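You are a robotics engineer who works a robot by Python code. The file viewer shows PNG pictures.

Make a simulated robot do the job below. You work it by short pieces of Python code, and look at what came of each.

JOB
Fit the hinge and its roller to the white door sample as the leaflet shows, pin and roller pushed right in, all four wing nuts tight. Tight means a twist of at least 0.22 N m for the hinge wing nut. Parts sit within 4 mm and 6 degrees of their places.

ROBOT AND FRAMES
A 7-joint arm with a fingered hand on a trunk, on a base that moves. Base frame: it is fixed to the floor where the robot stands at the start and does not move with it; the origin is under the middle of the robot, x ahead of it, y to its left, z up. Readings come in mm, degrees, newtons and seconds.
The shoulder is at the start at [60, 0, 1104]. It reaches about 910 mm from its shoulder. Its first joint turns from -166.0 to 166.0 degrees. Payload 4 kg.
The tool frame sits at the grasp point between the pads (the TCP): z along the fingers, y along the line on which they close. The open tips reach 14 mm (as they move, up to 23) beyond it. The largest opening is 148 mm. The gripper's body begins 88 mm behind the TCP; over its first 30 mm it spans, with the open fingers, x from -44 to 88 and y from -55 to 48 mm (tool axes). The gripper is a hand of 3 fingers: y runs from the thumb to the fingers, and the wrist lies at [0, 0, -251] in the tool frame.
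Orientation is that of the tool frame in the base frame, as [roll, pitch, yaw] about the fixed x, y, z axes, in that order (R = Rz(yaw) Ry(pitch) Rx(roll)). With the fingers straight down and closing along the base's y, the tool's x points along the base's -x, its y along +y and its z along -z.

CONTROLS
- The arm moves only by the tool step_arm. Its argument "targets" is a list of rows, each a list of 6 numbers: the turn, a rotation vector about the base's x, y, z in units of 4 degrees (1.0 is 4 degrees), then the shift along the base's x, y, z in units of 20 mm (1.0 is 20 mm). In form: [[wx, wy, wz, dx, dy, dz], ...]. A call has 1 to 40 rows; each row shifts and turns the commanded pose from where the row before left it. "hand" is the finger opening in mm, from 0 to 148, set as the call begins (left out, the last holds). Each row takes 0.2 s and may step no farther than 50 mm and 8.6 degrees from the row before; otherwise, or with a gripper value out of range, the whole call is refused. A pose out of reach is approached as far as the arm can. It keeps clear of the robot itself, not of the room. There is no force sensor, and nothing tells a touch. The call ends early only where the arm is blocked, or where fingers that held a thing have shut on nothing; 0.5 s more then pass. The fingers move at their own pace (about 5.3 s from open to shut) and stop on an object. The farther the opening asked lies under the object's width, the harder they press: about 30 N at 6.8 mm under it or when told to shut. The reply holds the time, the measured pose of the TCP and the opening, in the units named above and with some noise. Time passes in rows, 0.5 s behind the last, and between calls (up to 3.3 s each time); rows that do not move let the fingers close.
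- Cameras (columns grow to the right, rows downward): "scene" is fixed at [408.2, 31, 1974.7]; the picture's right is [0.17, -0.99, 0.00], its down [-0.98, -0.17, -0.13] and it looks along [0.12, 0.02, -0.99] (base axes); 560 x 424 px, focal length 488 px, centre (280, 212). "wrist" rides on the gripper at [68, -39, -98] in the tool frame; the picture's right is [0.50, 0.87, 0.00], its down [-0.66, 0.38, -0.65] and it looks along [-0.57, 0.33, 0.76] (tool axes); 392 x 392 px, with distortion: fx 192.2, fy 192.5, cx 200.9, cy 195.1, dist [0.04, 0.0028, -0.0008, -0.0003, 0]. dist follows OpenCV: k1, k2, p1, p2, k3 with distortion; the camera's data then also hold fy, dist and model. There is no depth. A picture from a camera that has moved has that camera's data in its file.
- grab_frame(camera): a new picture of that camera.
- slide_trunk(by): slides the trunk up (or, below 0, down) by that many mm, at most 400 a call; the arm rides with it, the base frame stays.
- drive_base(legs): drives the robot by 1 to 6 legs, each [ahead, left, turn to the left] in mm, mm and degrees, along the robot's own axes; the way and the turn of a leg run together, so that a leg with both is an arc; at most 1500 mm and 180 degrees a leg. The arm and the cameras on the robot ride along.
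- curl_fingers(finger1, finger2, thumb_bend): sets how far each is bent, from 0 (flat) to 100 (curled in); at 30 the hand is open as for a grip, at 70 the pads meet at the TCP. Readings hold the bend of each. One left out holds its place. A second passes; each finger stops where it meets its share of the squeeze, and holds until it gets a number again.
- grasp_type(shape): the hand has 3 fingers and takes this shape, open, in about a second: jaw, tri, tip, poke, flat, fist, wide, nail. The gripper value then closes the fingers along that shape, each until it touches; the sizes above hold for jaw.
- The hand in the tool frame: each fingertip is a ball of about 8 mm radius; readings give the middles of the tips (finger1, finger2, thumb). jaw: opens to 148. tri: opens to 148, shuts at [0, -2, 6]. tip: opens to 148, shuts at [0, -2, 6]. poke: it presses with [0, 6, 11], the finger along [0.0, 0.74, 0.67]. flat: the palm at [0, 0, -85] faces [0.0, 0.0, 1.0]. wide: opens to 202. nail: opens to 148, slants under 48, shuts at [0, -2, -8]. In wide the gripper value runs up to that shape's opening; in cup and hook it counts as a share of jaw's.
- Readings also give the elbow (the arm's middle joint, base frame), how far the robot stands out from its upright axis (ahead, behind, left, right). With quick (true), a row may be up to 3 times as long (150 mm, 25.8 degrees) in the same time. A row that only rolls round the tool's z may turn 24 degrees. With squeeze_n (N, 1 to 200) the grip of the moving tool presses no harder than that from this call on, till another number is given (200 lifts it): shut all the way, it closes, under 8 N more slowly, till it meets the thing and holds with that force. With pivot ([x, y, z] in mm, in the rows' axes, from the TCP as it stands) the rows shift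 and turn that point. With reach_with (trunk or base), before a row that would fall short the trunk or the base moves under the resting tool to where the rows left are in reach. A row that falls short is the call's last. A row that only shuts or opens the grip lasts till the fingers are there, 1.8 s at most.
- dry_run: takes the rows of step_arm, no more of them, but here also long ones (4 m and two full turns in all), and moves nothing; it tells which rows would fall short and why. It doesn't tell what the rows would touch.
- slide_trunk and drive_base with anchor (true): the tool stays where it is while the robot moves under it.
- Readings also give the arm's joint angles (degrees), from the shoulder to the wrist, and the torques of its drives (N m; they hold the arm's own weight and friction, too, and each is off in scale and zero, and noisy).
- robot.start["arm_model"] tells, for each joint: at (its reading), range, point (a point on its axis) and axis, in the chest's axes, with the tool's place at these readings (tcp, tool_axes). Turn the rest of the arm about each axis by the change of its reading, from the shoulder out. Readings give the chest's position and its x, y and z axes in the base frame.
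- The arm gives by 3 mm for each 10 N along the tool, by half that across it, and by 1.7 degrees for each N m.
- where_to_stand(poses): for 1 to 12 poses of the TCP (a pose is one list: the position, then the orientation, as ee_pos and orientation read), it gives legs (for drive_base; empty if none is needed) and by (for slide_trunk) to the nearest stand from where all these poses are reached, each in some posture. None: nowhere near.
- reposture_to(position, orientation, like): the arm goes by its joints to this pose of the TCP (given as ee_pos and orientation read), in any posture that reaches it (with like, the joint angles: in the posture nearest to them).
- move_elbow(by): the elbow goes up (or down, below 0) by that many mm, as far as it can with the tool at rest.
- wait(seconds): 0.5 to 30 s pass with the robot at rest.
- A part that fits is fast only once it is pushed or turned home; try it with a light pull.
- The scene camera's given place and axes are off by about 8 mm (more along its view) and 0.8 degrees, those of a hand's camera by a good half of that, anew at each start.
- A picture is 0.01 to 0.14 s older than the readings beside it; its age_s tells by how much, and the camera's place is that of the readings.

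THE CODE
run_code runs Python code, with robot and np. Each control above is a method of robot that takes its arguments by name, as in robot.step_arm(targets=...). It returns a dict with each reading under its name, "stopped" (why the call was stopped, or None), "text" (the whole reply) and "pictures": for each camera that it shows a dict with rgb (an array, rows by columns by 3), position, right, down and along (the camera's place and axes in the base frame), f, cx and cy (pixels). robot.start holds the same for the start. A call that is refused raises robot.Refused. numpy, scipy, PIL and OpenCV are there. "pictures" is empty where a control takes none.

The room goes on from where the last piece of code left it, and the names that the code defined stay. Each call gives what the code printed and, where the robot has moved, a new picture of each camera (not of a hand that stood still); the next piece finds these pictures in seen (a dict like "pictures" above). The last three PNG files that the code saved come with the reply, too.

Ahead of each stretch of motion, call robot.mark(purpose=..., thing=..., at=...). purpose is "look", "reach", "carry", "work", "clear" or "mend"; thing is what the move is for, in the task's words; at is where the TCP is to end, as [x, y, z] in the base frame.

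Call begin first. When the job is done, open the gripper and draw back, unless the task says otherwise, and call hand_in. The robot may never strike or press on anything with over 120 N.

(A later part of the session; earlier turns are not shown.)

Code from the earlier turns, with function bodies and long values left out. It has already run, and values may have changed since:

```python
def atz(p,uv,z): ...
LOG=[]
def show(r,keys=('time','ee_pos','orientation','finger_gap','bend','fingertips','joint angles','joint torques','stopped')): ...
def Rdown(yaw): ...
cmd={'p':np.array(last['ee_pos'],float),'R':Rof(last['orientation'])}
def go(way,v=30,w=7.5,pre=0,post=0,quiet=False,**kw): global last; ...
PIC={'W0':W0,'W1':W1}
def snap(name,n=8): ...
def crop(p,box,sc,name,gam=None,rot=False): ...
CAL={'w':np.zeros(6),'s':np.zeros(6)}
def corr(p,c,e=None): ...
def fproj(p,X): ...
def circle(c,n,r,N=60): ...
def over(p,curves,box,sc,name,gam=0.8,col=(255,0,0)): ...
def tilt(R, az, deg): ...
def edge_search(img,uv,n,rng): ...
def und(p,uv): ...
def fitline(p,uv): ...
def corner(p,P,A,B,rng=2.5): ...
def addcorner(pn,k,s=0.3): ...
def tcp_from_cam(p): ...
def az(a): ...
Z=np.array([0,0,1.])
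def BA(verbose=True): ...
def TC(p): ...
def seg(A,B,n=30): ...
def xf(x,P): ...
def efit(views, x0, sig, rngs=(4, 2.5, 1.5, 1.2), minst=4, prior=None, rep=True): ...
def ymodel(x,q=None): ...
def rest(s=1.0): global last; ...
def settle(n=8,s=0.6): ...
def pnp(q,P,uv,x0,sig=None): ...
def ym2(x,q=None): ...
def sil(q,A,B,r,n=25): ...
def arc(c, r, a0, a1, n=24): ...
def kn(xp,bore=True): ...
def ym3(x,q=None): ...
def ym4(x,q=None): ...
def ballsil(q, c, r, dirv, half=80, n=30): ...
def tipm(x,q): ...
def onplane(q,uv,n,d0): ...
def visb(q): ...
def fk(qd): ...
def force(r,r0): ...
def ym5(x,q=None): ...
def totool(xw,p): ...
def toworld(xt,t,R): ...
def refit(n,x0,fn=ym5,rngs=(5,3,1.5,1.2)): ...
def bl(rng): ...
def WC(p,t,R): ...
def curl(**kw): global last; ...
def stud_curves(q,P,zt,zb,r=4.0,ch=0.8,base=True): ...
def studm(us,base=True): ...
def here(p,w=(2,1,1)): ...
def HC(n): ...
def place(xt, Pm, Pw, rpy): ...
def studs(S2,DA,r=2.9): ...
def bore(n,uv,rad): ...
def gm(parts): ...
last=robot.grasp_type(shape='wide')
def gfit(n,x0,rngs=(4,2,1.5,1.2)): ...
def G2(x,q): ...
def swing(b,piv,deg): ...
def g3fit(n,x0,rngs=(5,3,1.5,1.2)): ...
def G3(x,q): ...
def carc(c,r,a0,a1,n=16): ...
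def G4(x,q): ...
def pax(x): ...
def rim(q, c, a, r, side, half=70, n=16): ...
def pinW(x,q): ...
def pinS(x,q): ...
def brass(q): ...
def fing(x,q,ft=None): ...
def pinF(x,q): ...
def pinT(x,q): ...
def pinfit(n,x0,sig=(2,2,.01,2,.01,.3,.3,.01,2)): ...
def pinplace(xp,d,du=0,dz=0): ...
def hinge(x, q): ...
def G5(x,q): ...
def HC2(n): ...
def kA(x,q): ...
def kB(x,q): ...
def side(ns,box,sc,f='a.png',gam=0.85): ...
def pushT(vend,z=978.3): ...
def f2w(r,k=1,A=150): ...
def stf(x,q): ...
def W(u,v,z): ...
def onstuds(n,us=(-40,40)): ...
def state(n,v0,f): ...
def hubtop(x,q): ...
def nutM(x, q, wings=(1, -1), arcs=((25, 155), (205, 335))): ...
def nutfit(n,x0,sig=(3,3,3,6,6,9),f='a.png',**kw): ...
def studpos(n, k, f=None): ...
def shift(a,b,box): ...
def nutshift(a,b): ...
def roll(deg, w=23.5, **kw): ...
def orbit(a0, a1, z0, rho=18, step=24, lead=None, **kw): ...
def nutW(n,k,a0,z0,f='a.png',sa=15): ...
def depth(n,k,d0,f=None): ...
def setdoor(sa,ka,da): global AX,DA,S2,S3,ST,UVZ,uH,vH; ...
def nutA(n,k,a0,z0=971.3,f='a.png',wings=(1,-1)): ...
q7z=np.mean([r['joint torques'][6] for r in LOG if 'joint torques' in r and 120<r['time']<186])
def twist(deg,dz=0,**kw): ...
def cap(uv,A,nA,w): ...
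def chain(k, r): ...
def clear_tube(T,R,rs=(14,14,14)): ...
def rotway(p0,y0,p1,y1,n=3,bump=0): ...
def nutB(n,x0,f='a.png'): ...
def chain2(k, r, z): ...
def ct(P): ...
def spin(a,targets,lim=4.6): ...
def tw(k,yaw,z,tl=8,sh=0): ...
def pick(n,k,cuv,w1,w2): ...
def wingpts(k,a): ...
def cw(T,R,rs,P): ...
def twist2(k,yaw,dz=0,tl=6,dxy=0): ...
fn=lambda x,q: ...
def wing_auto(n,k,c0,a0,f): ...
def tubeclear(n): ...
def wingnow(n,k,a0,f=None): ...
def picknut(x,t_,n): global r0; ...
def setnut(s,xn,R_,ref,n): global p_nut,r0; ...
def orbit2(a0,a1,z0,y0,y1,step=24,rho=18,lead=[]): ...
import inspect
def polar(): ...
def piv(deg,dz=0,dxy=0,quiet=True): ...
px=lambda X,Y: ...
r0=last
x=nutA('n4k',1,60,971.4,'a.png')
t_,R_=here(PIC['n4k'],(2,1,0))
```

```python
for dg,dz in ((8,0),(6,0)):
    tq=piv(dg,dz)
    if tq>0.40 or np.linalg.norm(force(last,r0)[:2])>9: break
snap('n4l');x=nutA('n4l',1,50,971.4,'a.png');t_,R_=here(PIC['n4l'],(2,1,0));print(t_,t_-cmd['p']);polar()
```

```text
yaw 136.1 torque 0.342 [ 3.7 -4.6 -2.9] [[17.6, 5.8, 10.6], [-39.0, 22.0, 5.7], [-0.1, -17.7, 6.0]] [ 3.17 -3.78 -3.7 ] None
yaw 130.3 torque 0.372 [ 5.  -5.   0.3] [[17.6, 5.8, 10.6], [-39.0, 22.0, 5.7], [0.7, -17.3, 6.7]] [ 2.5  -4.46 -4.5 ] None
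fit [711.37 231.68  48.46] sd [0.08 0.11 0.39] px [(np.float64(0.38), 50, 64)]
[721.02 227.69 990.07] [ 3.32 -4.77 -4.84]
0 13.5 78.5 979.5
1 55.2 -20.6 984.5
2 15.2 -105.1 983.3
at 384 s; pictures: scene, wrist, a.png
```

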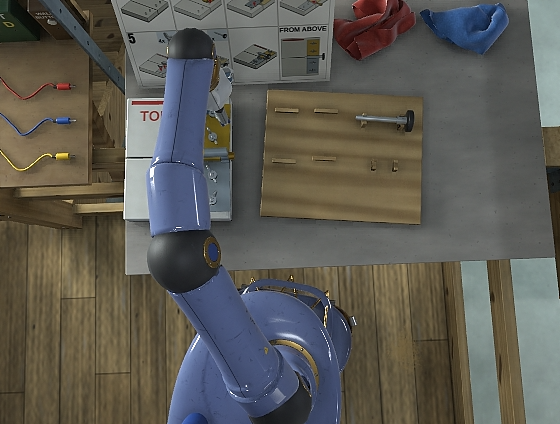

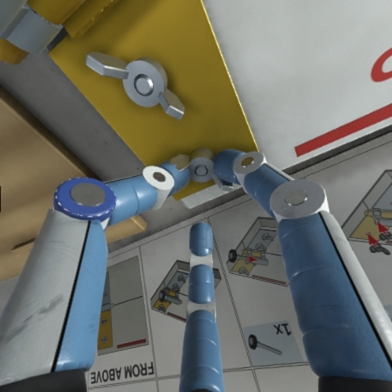

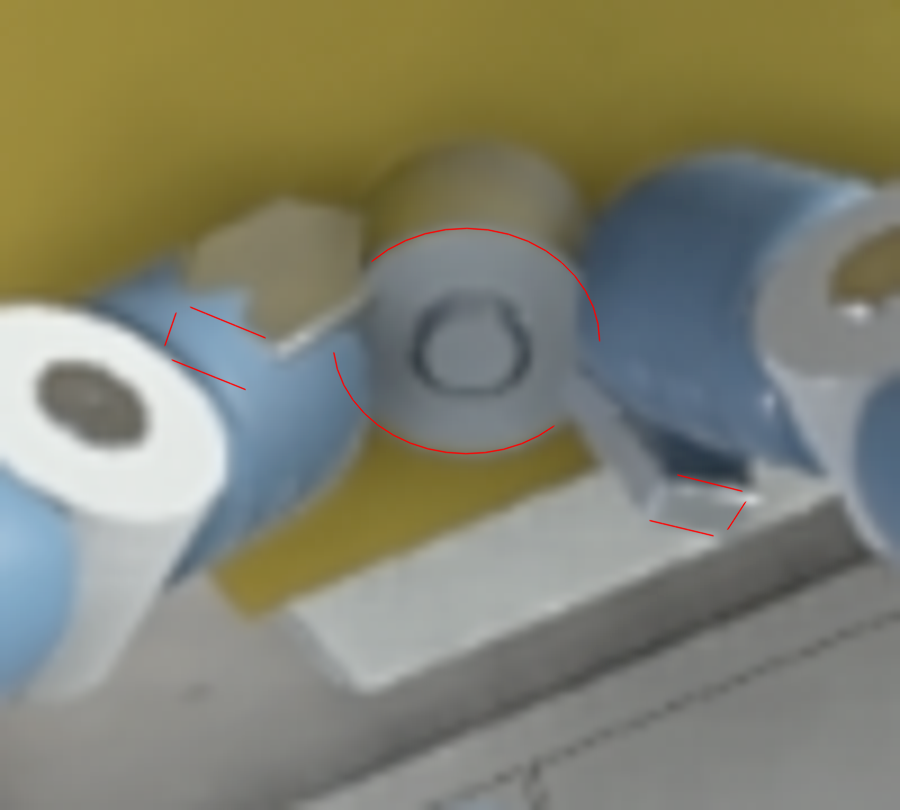

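```python
robot.mark(purpose="clear",thing="wing nut",at=[718,232,1030])
piv(-19,0.5,np.array([-0.8,0.3,0]))
curl(finger1=60,finger2=43,thumb_bend=61);print(force(last,r0))
snap('n4m');PIC['n4m']['r']['cmd']=(cmd['p'].copy(),cmd['R']);x=nutA('n4m',1,49,971.4,'a.png');t_,R_=here(PIC['n4m'],(2,1,0));print(t_,t_-cmd['p']);polar()
# which old pictures show the roller best
c=np.array([765,-145,969.]);L=[]
for n,p in PIC.items():
    if p['rgb'].shape[0]==392:
        d=c-np.array(p['position']);uv=fproj(p,c[None])[0]
        if d@p['along']>0 and (uv>20).all() and (uv<372).all(): L.append((round(np.linalg.norm(d)),n,uv.round()))
print(sorted(L,key=lambda a:a[0])[:14])
crop(PIC['sc5'],(345,100,430,142),12,'b.png',gam=0.8)
```

```text
yaw 148.6 torque 0.122 [ 2.2 -1.1 -1.5] [[12.3, 8.1, 9.3], [-39.0, 22.0, 5.7], [-0.4, -18.3, 5.8]] [ 0.77 -2.64 -4.9 ] None
time:386.9 | ee_pos:[718.6, 232.0, 991.3] | orientation:[179.9, 0.3, 148.6] | finger_gap:26.9 | bend:[60.0, 43.0, 63.0] | fingertips:[[21.9, 13.2, 6.7], [-49.8, 28.6, 5.8], [-0.1, -21.8, 5.4]] | joint angles:[-40.4, 46.0, -29.7, 68.2, 21.9, 70.9, -47.2] | joint torques:[-0.46, -17.75, -1.6, -8.02, 0.36, 0.06, -0.07] | stopped:None
[ 0.4 -1.5  0.6]
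fit [712.99 231.79  47.97] sd [0.08 0.08 0.48] px [(np.float64(0.47), 62, 64)]
[718.67 231.67 991.8 ] [ 1.94 -3.37 -3.6 ]
0 23.4 105.1 985.0
1 63.1 -1.6 986.3
2 19.6 -106.6 986.4
[(155, 'P3', array([356., 189.])), (156, 'P4', array([355., 189.])), (156, 'P5', array([355., 189.])), (164, 'P6', array([341., 177.])), (169, 'P2', array([339., 172.])), (222, 'W3', array([ 81., 115.])), (222, 'W4', array([ 81., 114.])), (225, 'P1', array([181., 229.])), (230, 'W25', array([150., 295.])), (231, 'W24', array([149., 297.])), (231, 'W26', array([150., 294.])), (234, 'W27', array([151., 284.])), (240, 'W10', array([166., 303.])), (240, 'W23', array([157., 276.]))]
at 387 s; pictures: scene, wrist, a.png, b.png
```

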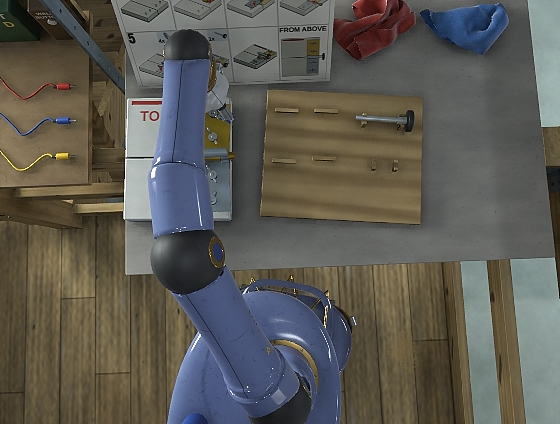

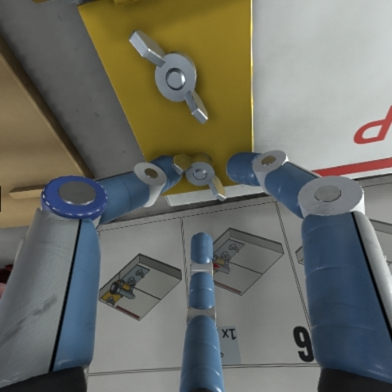

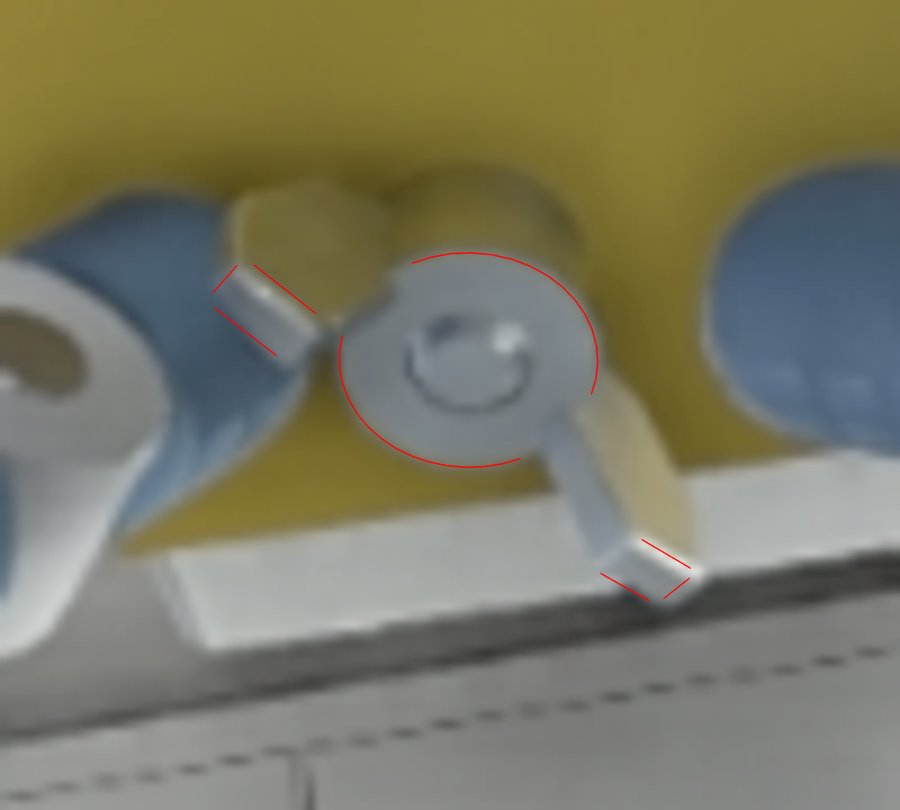

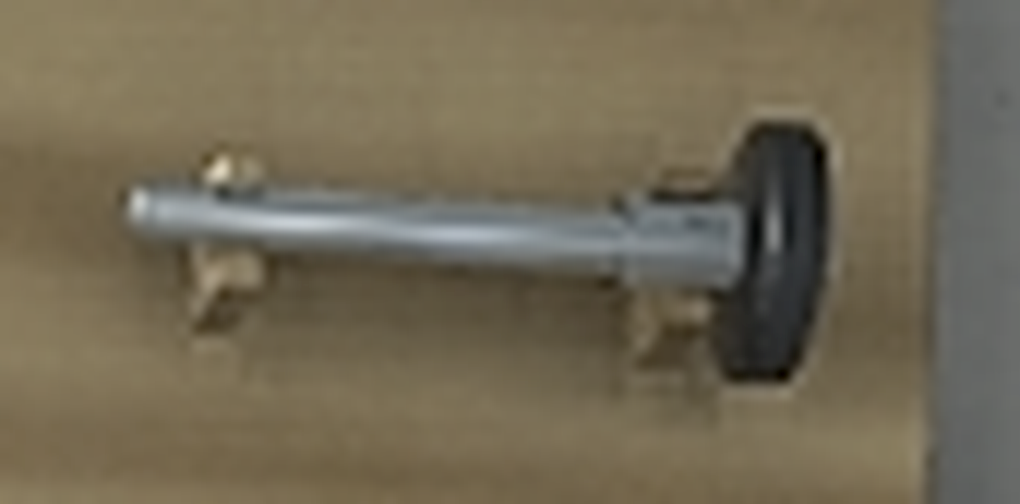

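```python
crop(PIC['P2'],(262,90,392,250),7,'a.png',gam=0.7)
crop(PIC['P1'],(120,180,240,280),9,'b.png',gam=0.7)
crop(PIC['W3'],(20,60,140,170),9,'c.png',gam=0.7)
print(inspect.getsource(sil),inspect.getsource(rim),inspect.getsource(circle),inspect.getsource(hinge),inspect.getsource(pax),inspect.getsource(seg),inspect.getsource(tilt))
```

```text
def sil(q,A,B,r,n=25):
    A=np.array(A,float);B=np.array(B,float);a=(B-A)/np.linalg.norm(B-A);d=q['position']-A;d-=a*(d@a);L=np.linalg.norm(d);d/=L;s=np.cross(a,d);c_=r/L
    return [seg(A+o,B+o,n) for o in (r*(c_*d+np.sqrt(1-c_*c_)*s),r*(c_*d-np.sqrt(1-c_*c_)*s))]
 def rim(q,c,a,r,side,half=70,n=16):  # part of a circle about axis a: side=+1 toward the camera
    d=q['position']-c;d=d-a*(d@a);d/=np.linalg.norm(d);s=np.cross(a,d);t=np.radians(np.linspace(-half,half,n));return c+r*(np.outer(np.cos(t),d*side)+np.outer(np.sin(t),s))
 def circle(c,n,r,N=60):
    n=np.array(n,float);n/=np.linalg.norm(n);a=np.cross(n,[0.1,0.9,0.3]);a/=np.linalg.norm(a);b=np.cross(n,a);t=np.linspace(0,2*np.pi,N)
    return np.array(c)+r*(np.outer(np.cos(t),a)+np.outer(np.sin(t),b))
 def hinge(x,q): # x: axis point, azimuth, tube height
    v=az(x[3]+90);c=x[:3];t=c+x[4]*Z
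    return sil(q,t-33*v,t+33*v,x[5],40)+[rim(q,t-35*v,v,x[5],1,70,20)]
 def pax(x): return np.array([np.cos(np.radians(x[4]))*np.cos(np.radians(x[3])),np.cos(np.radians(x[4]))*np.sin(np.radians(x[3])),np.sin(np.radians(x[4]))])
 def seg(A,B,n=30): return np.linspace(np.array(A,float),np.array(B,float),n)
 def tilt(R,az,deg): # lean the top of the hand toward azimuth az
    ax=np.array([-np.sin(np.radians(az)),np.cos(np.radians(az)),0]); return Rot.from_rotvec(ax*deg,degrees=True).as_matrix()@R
at 387 s; pictures: a.png, b.png, c.png
```

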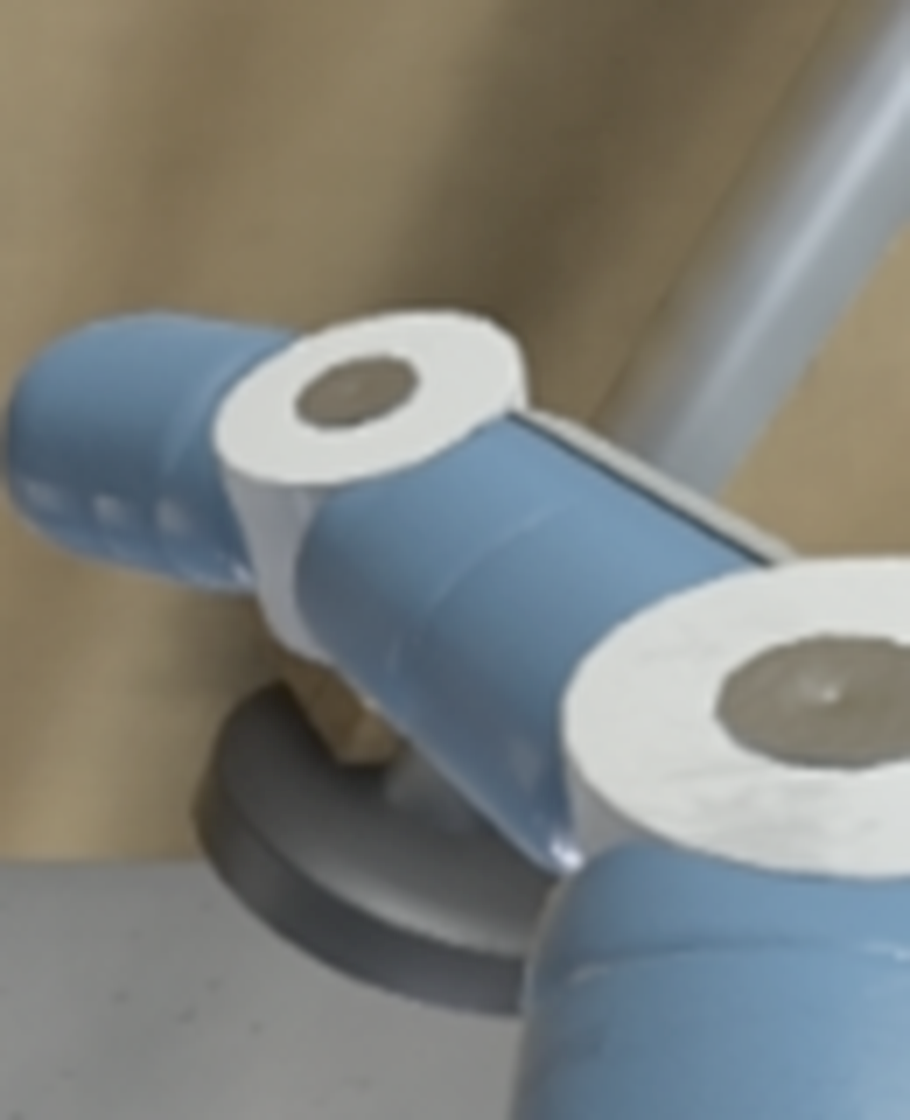

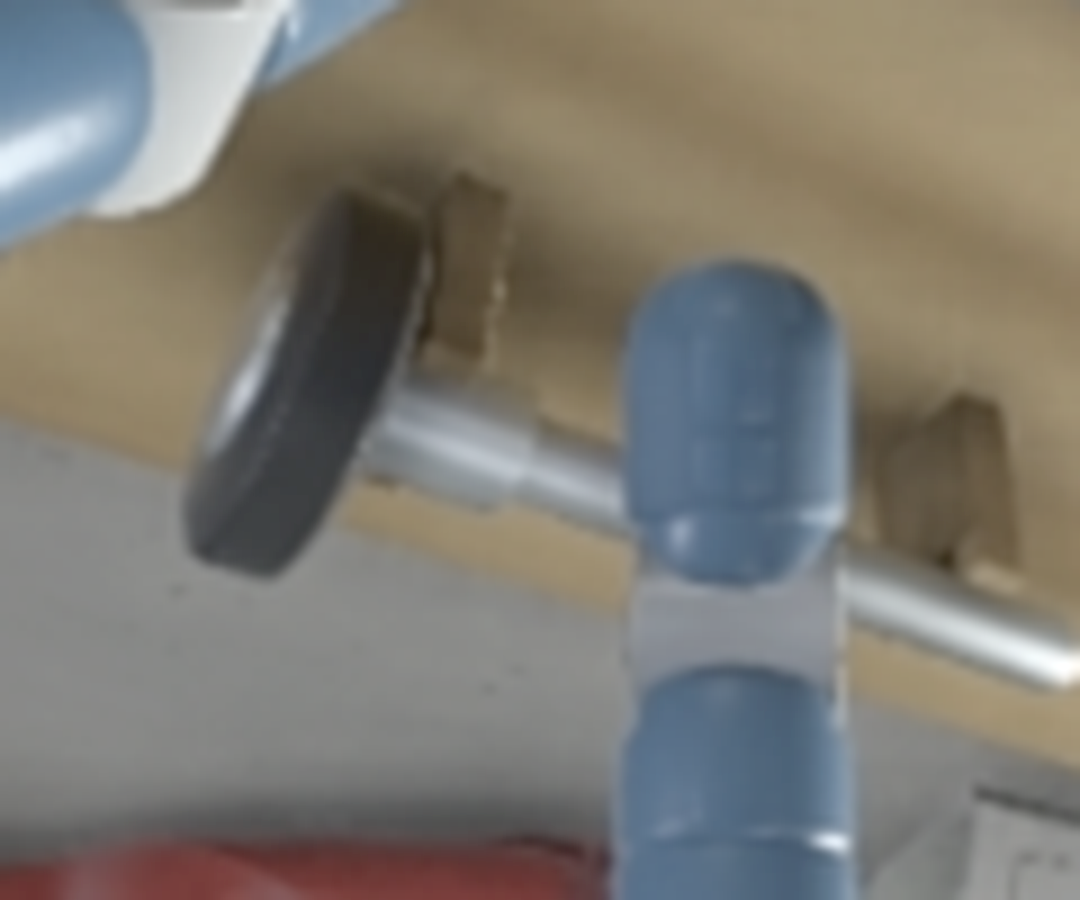

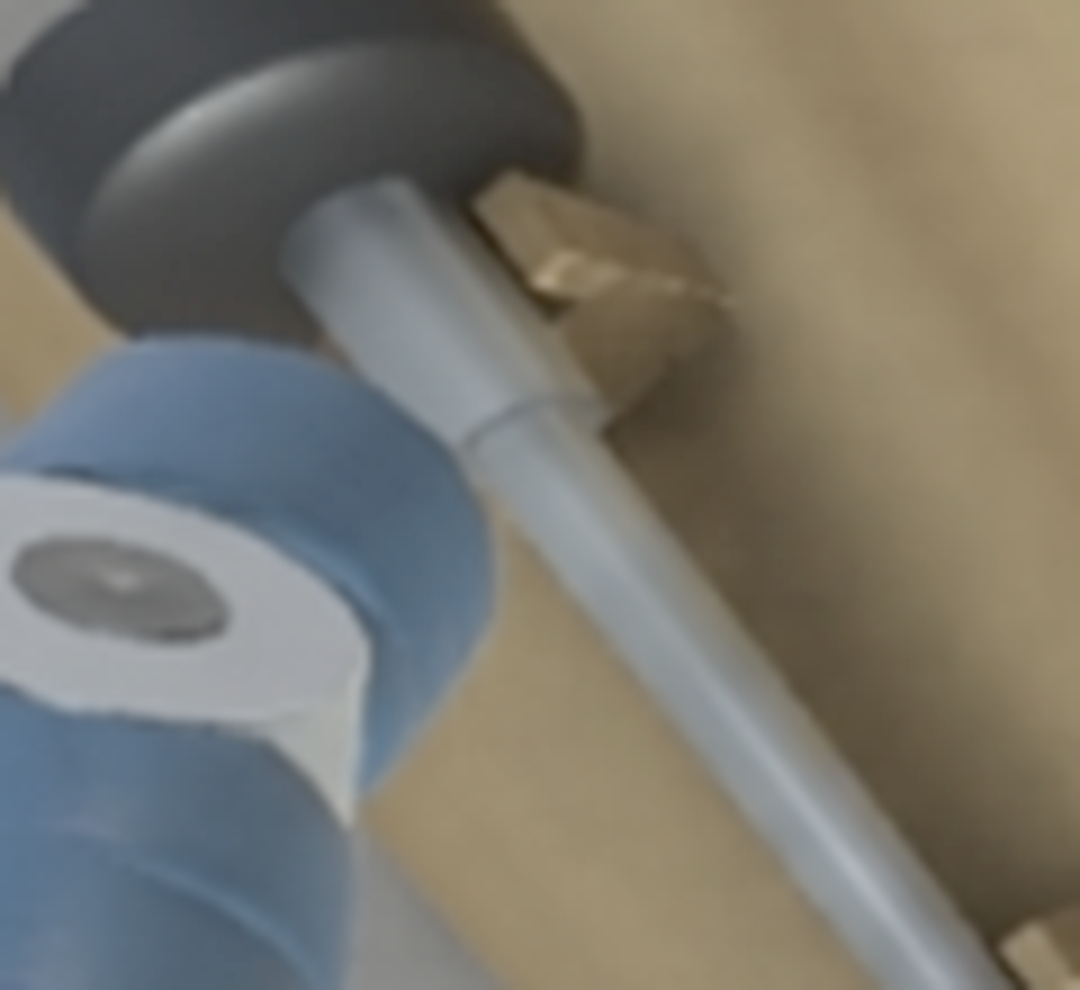

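```python
p=cmd['p'].copy();off=np.array([1.2,-1.5,-2.])
RT=np.array([756.3,-65.8,969]);aR=az(96.5)
G=RT-86*aR+36*Z-off
robot.mark(purpose="reach",thing="roller",at=(G-32*Z).tolist())
A=p+3*az(-30)+42*Z;B=G+[-4,28,22]
go([(p+3*az(-30)+4*Z,Rdown(150),8),(p+3*az(-30)+20*Z,Rdown(150),9),(A,Rdown(146),22)]+rotway(A,146,B,72,10,14)+[(G,Rdown(66.5),18)],post=1)
snap('r1')
def rollM(x,q,full=True):
    a=pax(x);c=x[:3]  # c: collar's shoulder on the axis, a: toward the tip
    L=sil(q,c+4*a,c+80*a,x[5],40)+sil(q,c-1.5*a,c-6*a,x[6],5)+[rim(q,c,a,x[6],1,60,10)]
    if full: L+=[rim(q,c-x[8]*a,a,x[7],1,55,16)]
    return L
q=WC(PIC['r1'],*here(PIC['r1'],(2,1,0)));x0=np.r_[RT-87*aR,96.5,0,5.5,7.5,22.5,31]
over(q,rollM(x0,q)+[RT],(120,0,290,240),4.5,'a.png');print(here(PIC['r1'],(2,1,0))[0]-cmd['p'])
```

```text
time:390.8 | ee_pos:[766.1, -152.9, 1003.4] | orientation:[179.9, 0.2, 66.2] | finger_gap:29.2 | bend:[60.0, 43.0, 61.0] | fingertips:[[21.6, 12.7, 6.4], [-49.8, 28.6, 5.8], [-0.1, -24.8, 5.2]] | joint angles:[-6.6, 53.9, -46.8, 59.4, 36.7, 79.8, -9.3] | joint torques:[0.04, -18.73, -3.8, -6.5, 0.03, -0.05, -0.11] | stopped:None
  err [ 1.26 -3.15 -3.6 ] [-0.22 -0.01 -0.3 ]
[ 1.29 -2.76 -3.77]
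at 391 s; pictures: scene, wrist, a.png
```

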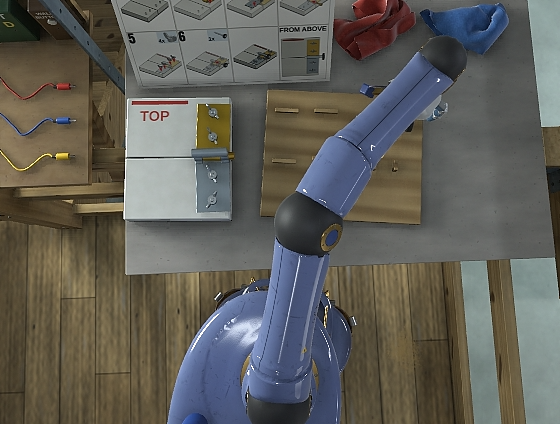

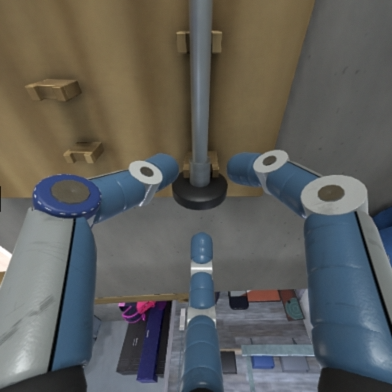

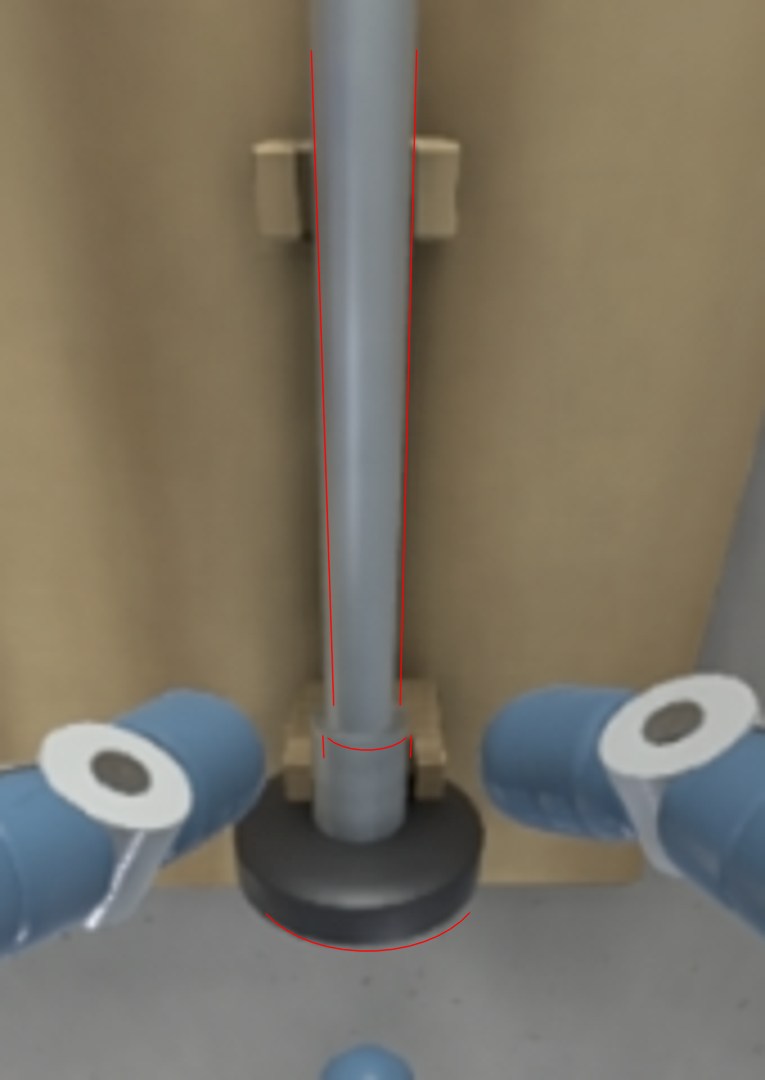

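```python
def rollM(x,q,full=True):
    a=pax(x);c=x[:3]
    L=sil(q,c+4*a,c+80*a,x[5],40)+sil(q,c-1.5*a,c-15*a,x[6],8)+[rim(q,c,a,x[6],1,50,10)]
    if full: L+=[rim(q,c-x[8]*a,a,x[7],1,65,18),rim(q,c-x[9]*a,a,x[6],1,60,10)]
    return L
qs=corr(PIC['sc5'],CAL['s'])
def rollS(x,q):
    a=pax(x);c=x[:3];return sil(q,c+4*a,c+60*a,x[5],30)+[rim(q,c+x[10]*a,a,4,1,50,6)]+sil(q,c-22*a,c-28*a,x[7],5)
x0=np.r_[RT-85*aR,96.5,0,5.5,7.5,22.5,31,19,87];sg=[3,3,2,3,1,.3,.5,1,2,2,3]
xr=efit([(q,rollM),(qs,rollS)],x0,sg,rngs=(3,2,1.5,1.2),minst=3)
over(q,rollM(xr,q),(150,120,250,220),10,'a.png')
over(qs,rollS(xr,qs),(345,100,430,142),12,'b.png')
for n in ('P1','P2'):
    qq=HC(n) if 'r' in PIC[n] and 'cmd' in PIC[n]['r'] else corr(PIC[n],CAL['w'])
    if n=='P1': over(qq,rollM(xr,qq),(120,180,260,280),8,'c.png')
```

```text
fit [ 764.25 -146.03  974.25   95.63    0.55    5.23    7.62   22.14   31.38   21.05   82.32] sd [0.06 0.5  0.83 0.05 0.78 0.04 0.14 0.34 0.46 0.4  0.81] px [(np.float64(0.16), 123, 134), (np.float64(0.64), 69, 76)]
at 391 s; pictures: a.png, b.png, c.png
```

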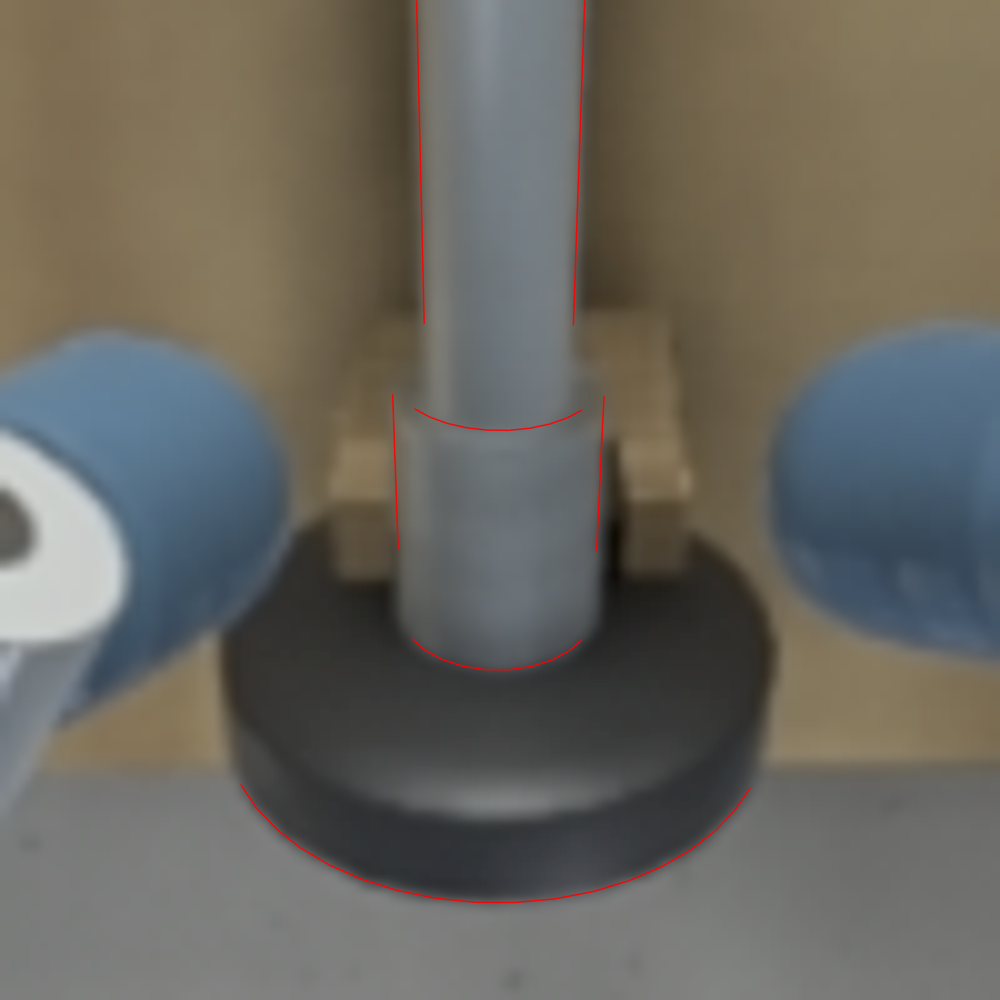

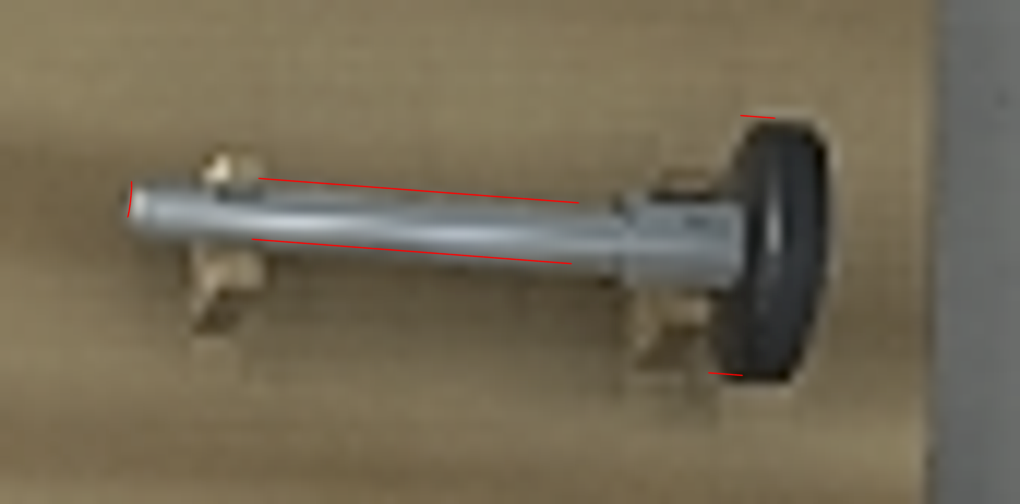

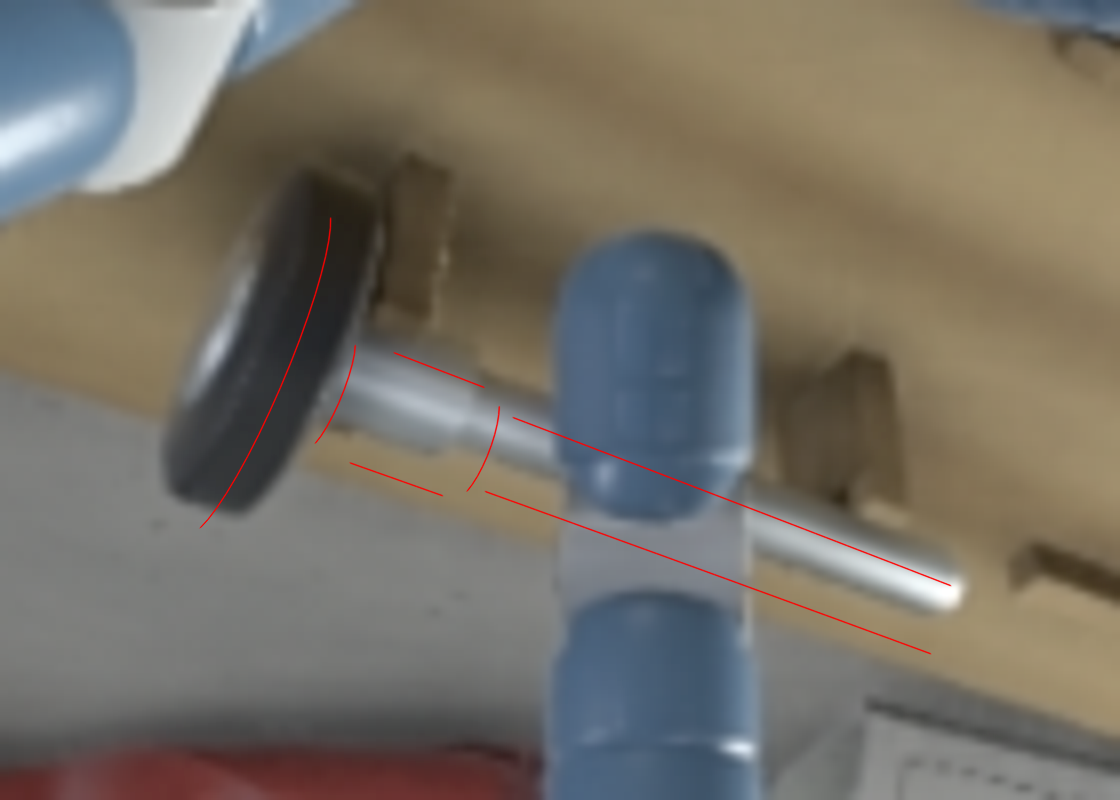

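```python
def camof(n): return HC(n) if 'r' in PIC[n] and 'cmd' in PIC[n]['r'] else corr(PIC[n],CAL['w'])
q1=camof('P1')
def rollP(x,q):
    a=pax(x);c=x[:3];return sil(q,c+2*a,c+11*a,x[5],6)+sil(q,c+52*a,c+78*a,x[5],14)+sil(q,c-1.5*a,c-14*a,x[6],8)+[rim(q,c,a,x[6],1,50,10)]+sil(q,c-22*a,c-29*a,x[7],5)+[rim(q,c+x[10]*a,a,4.3,1,50,6)]
x0=np.r_[764.6,-149,969.3,95.7,0,5.5,7.9,23,32,21.5,86]
xr=efit([(q,rollM),(q1,rollP)],x0,[3,3,2,3,.5,.3,.5,1,2,2,3],rngs=(2.5,1.5,1.2),minst=3)
over(q,rollM(xr,q),(150,120,250,220),10,'a.png');over(q1,rollP(xr,q1),(120,180,260,280),8,'c.png')
# rest wall corners, at axis height
aR=pax(xr)
for X,Y in ((332,497),(690,497),(335,580),(685,578)):
    P=atz(q,(150+(X+.5)/10-.5,120+(Y+.5)/10-.5),xr[2]);print(P,(P-xr[:3])@aR,(P-xr[:3])@np.cross(Z,aR))
# pin grasp as done before
for r in LOG:
    if 'fingertips' in r and r['time']>=PIC['P2']['r']['time'] and r['time']<=PIC['P18']['r']['time']: print(r['time'],r['ee_pos'],r['orientation'],r['bend'],r['fingertips'])
```

```text
fit [ 764.59 -149.76  968.09   95.68   -2.33    5.61    8.08   22.39   33.08   21.3    88.48] sd [0.05 0.14 0.13 0.05 0.17 0.02 0.1  0.15 0.26 0.23 0.64] px [(np.float64(0.16), 129, 134), (np.float64(0.34), 64, 82)]
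[ 752.65 -161.94  968.09] -10.925321046606339 13.07437697767366
[ 780.76 -158.78  968.09] -10.565498043811102 -15.182312458266031
[ 753.27 -169.93  968.09] -18.933513232835438 13.249693045490613
[ 781.67 -166.54  968.09] -18.363977116116427 -15.326334722416641
136.8 [668.8, -156.3, 985.3] [179.9, 0.3, 66.6] [49.0, 49.0, 48.0] [[41.3, 24.0, 6.2], [-41.3, 23.9, 6.0], [-0.1, -48.7, 5.9]]
137.8 [669.3, -157.6, 965.9] [180.0, 0.3, 66.7] [49.0, 49.0, 48.0] [[41.3, 24.0, 6.2], [-41.3, 23.9, 6.0], [-0.1, -48.7, 5.9]]
139.1 [669.2, -157.5, 966.4] [-180.0, 0.4, 66.7] [58.0, 51.0, 66.0] [[24.3, 13.4, 9.2], [-38.7, 22.6, 6.5], [0.0, -19.7, 8.2]]
139.8 [669.2, -157.4, 966.4] [-180.0, 0.4, 66.7] [67.0, 51.0, 68.0] [[12.0, 7.1, 6.7], [-38.7, 22.6, 6.5], [0.1, -11.8, 6.0]]
140.5 [669.3, -157.4, 966.2] [-180.0, 0.4, 66.7] [69.0, 51.0, 67.0] [[8.8, 5.7, 6.3], [-38.7, 22.6, 6.5], [0.1, -11.8, 6.0]]
141.2 [669.3, -157.4, 966.2] [-180.0, 0.4, 66.7] [69.0, 51.0, 67.0] [[9.2, 7.0, 6.2], [-38.7, 22.6, 6.5], [0.1, -11.8, 6.0]]
142.1 [669.2, -157.5, 966.3] [-180.0, 0.4, 66.7] [69.0, 52.0, 69.0] [[9.2, 6.8, 4.7], [-36.3, 20.0, 5.8], [-0.1, -10.8, 6.1]]
143.2 [669.4, -157.1, 980.1] [179.9, 0.4, 66.7] [69.0, 52.0, 69.0] [[9.2, 6.8, 4.7], [-36.3, 20.0, 5.8], [-0.1, -10.8, 6.1]]
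145.9 [642.4, 115.2, 984.4] [-180.0, 0.1, 74.5] [69.0, 52.0, 69.0] [[9.2, 6.8, 4.7], [-36.3, 20.0, 5.8], [-0.1, -10.8, 6.1]]
147.8 [639.7, 132.4, 984.3] [-180.0, 0.1, 74.5] [69.0, 52.0, 69.0] [[9.2, 6.8, 4.7], [-36.3, 20.0, 5.8], [-0.1, -10.8, 6.1]]
149.4 [636.4, 149.7, 983.6] [-180.0, 0.1, 74.5] [69.0, 52.0, 69.0] [[9.2, 6.8, 4.7], [-36.3, 20.0, 5.8], [-0.1, -10.8, 6.1]]
150.5 [635.2, 159.5, 983.6] [-180.0, 0.1, 74.5] [69.0, 52.0, 69.0] [[8.6, 6.0, 5.1], [-36.3, 20.0, 5.8], [-0.1, -10.8, 6.1]]
153.2 [632.9, 172.5, 988.5] [-174.1, -10.0, 71.7] [60.0, 53.0, 61.0] [[22.6, 12.3, 6.1], [-33.3, 18.9, 5.9], [-0.3, -26.1, 5.9]]
154.4 [632.3, 167.0, 989.8] [-174.3, -9.8, 71.6] [60.0, 61.0, 61.0] [[22.6, 12.3, 6.1], [-20.6, 12.2, 5.8], [-0.3, -26.1, 5.9]]
155.7 [631.5, 178.1, 989.9] [-174.5, -9.5, 71.5] [60.0, 55.0, 61.0] [[22.6, 12.3, 6.1], [-30.3, 17.4, 7.9], [-0.3, -26.1, 5.9]]
157.4 [641.4, 145.7, 979.8] [-174.0, -10.0, 71.7] [60.0, 67.0, 61.0] [[22.6, 12.3, 6.1], [-14.3, 8.1, 2.9], [-0.3, -26.1, 5.9]]
158.6 [638.4, 146.2, 980.8] [-174.0, -10.0, 71.8] [65.0, 67.0, 67.0] [[14.1, 9.6, 7.4], [-14.3, 8.1, 2.9], [-0.2, -13.3, 5.8]]
159.1 [638.5, 146.3, 980.6] [-174.0, -10.1, 71.8] [65.0, 67.0, 66.0] [[13.1, 10.6, 6.7], [-14.3, 8.1, 2.9], [0.6, -13.3, 3.7]]
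159.6 [638.5, 146.2, 980.5] [-174.0, -10.0, 71.8] [65.0, 67.0, 66.0] [[13.1, 10.6, 6.7], [-14.3, 8.1, 2.9], [0.6, -13.3, 3.7]]
161.3 [636.7, 155.0, 980.1] [-174.0, -10.0, 71.7] [65.0, 67.0, 66.0] [[12.9, 11.2, 7.7], [-14.3, 8.1, 2.9], [0.4, -12.1, 3.1]]
162.4 [636.9, 156.3, 980.1] [-174.0, -10.0, 71.7] [61.0, 61.0, 60.0] [[20.2, 12.8, 5.7], [-20.7, 12.4, 6.1], [0.2, -23.5, 4.7]]
164.7 [630.3, 188.0, 988.7] [-174.2, -10.0, 71.7] [61.0, 59.0, 61.0] [[21.3, 12.0, 5.6], [-24.2, 14.4, 5.6], [-0.1, -23.9, 5.5]]
165.9 [630.0, 194.2, 991.3] [-174.3, -9.6, 71.5] [61.0, 57.0, 61.0] [[21.3, 12.0, 5.6], [-28.0, 15.7, 7.6], [-0.1, -23.9, 5.5]]
at 391 s; pictures: a.png, c.png
```

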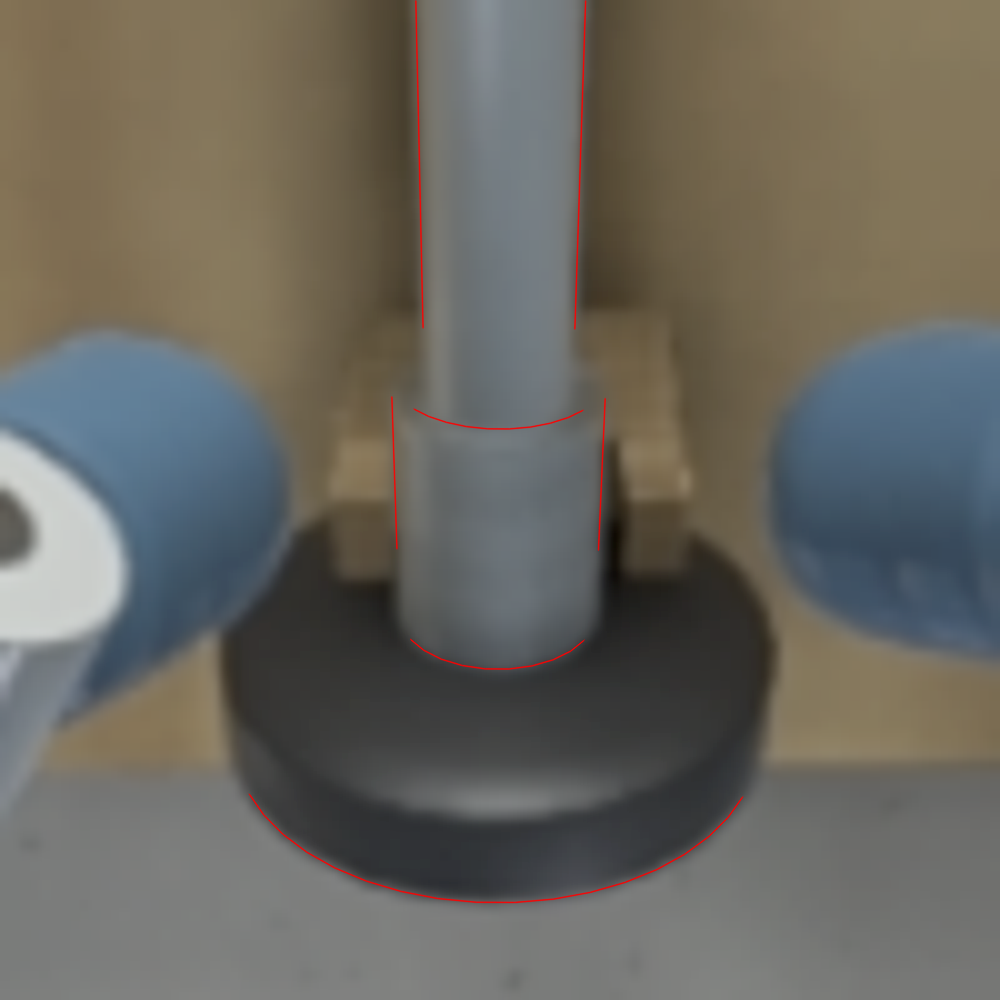

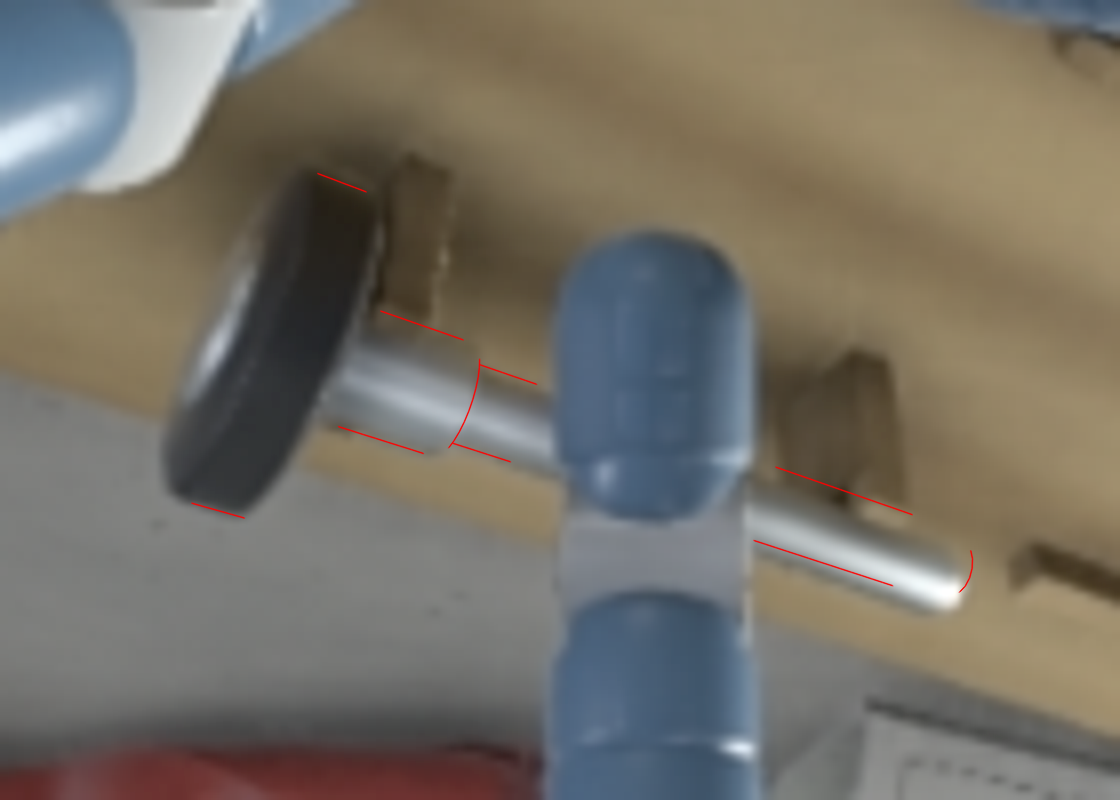

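```python
xr=efit([(q,rollM)],np.r_[xr[:2],968.5,xr[3],0,5.5,8,22.4,33,21.3,87],[3,3,.5,3,.3,.1,.1,.3,.5,.5,.1],rngs=(1.5,1.2),minst=3)
aR=az(xr[3]);off=np.array([1.2,-2.6,-3.5]);G=xr[:3]+0.3*aR+3.6*Z-off;r0=last
go([(G+12*Z,Rdown(xr[3]-30+0.3),10),(G,None,5)],squeeze_n=18);print(force(last,r0))
snap('r2');qt=TC(PIC['r2']);t_,R_=here(PIC['r2'],(2,1,0));print(t_-cmd['p'])
def toTool(x,t_,R_):
    a=pax(x)@R_;return np.r_[(x[:3]-t_)@R_,np.degrees(np.arctan2(a[1],a[0])),np.degrees(np.arcsin(a[2])),x[5:]]
xt=toTool(xr,t_,R_);print(xt)
def rollT(x,q):
    a=pax(x);c=x[:3]
    return sil(q,c+18*a,c+68*a,x[5],36)+sil(q,c-4*a,c-15*a,x[6],8)+[rim(q,c,a,x[6],1,40,8),rim(q,c-x[8]*a,a,x[7],1,60,18),rim(q,c-x[9]*a,a,x[6],1,60,10)]
SG=[2,2,1.5,3,2,.01,.01,.01,.01,.01,.01]
xt=efit([(qt,rollT)],xt,SG,rngs=(2.5,1.5,1.2),minst=3);over(qt,rollT(xt,qt),(120,0,290,270),4,'a.png')
```

```text
fit [ 764.54 -149.16  968.72   95.66   -0.16    5.51    8.01   22.89   32.95   21.8    87.  ] sd [0.06 0.37 0.52 0.05 0.34 0.03 0.08 0.27 0.33 0.26 0.1 ] px [(np.float64(0.17), 128, 134)]
time:392.2 | ee_pos:[762.9, -149.6, 971.7] | orientation:[-179.9, 0.1, 65.7] | finger_gap:29.2 | bend:[60.0, 43.0, 61.0] | fingertips:[[21.6, 12.7, 6.4], [-49.8, 28.6, 5.8], [-0.1, -24.8, 5.2]] | joint angles:[-7.6, 54.8, -45.8, 63.4, 37.2, 75.3, -9.7] | joint torques:[0.39, -19.13, -3.85, -6.48, -0.01, -0.04, -0.14] | stopped:None
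  err [-0.41 -3.34 -4.12] [-0.05  0.13 -0.26]
[ 0.1  0.2 -0.5]
[ 1.56 -2.4  -3.22]
[ -0.59  -0.09   3.89 -29.94   0.09   5.51   8.01  22.89  32.95  21.8   87.  ]
fit [ -1.62   1.26   4.63 -29.94  -1.75   5.51   8.01  22.89  32.95  21.79  87.  ] sd [0.28 0.17 0.27 0.06 0.28 0.01 0.01 0.01 0.01 0.01 0.01] px [(np.float64(0.26), 123, 124)]
at 392 s; pictures: scene, wrist, a.png
```

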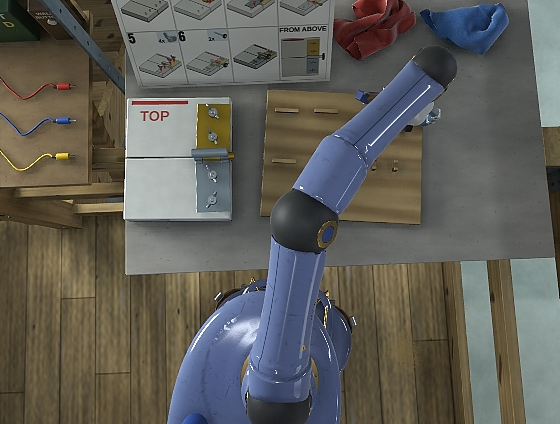

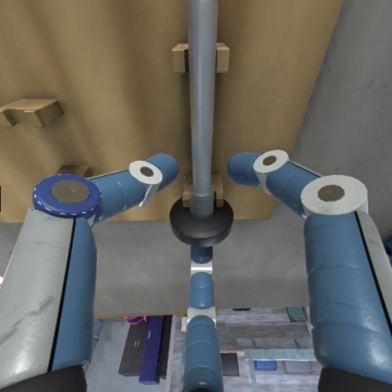

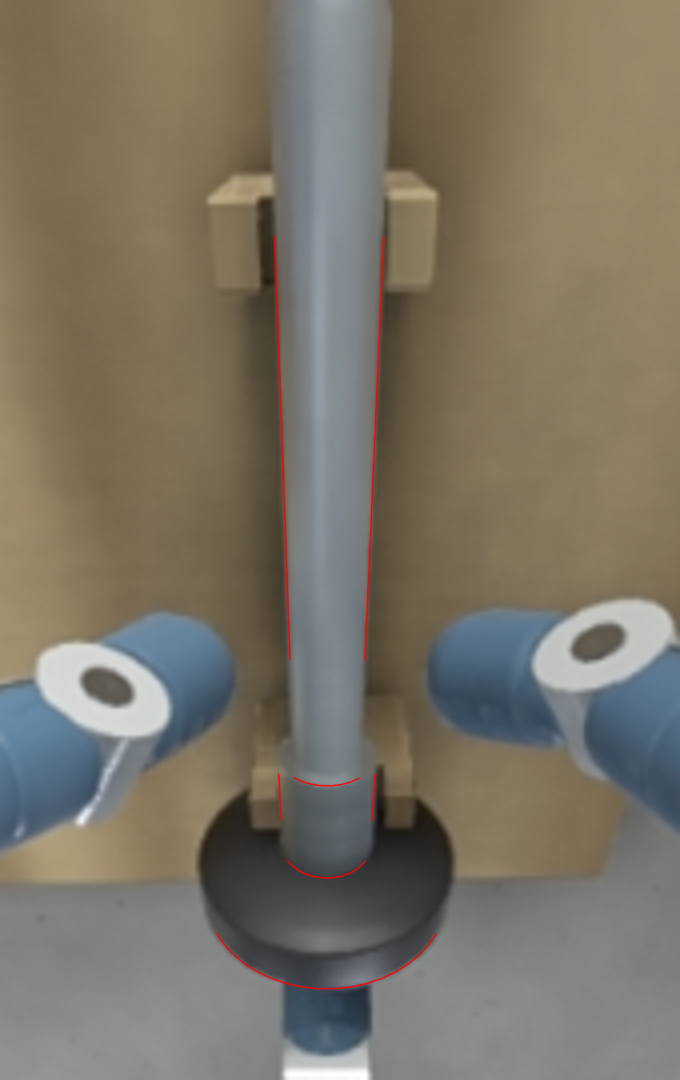

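```python
q2=WC(PIC['r2'],t_,R_)
def rollT2(x,q):
    a=pax(x);c=x[:3]+[x[11],x[12],0]
    return sil(q,c+4*a,c+80*a,x[5],50)+sil(q,c-4*a,c-15*a,x[6],8)+[rim(q,c,a,x[6],1,40,8),rim(q,c-x[8]*a,a,x[7],1,60,18),rim(q,c-x[9]*a,a,x[6],1,60,10)]
xj=efit([(q,rollM),(q2,rollT2)],np.r_[xr,0,0],[3,3,3,3,2,.3,.5,1,2,2,.1,1,.7],rngs=(2,1.5,1.2),minst=3)
xj0=efit([(q,rollM),(q2,rollT2)],np.r_[xr[:4],0,xr[5:],0,0],[3,3,3,3,.05,.3,.5,1,2,2,.1,1,.7],rngs=(2,1.5,1.2),minst=3)
for x_ in (xj,xj0): print(toTool(np.r_[x_[:3]+[x_[11],x_[12],0],x_[3:11]],t_,R_))
```

```text
fit [ 764.74 -151.16  968.25   95.66    0.2     5.52    8.08   23.08   31.28   20.07   87.      0.61    0.44] sd [0.06 0.62 1.11 0.03 0.62 0.07 0.11 0.35 0.42 0.36 0.1  0.05 0.37] px [(np.float64(0.14), 127, 134), (np.float64(0.17), 150, 152)]
fit [ 764.74 -151.23  968.21   95.67    0.      5.53    8.08   23.07   31.23   20.     87.      0.61    0.45] sd [0.06 0.6  1.12 0.03 0.05 0.06 0.11 0.32 0.42 0.28 0.1  0.05 0.37] px [(np.float64(0.15), 127, 134), (np.float64(0.17), 149, 152)]
[ -1.68   1.29   4.35 -29.94  -0.28   5.52   8.08  23.08  31.28  20.07  87.  ]
[ -1.73   1.32   4.4  -29.94  -0.08   5.53   8.08  23.07  31.23  20.    87.  ]
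at 392 s; pictures: none, as the robot has not moved
```

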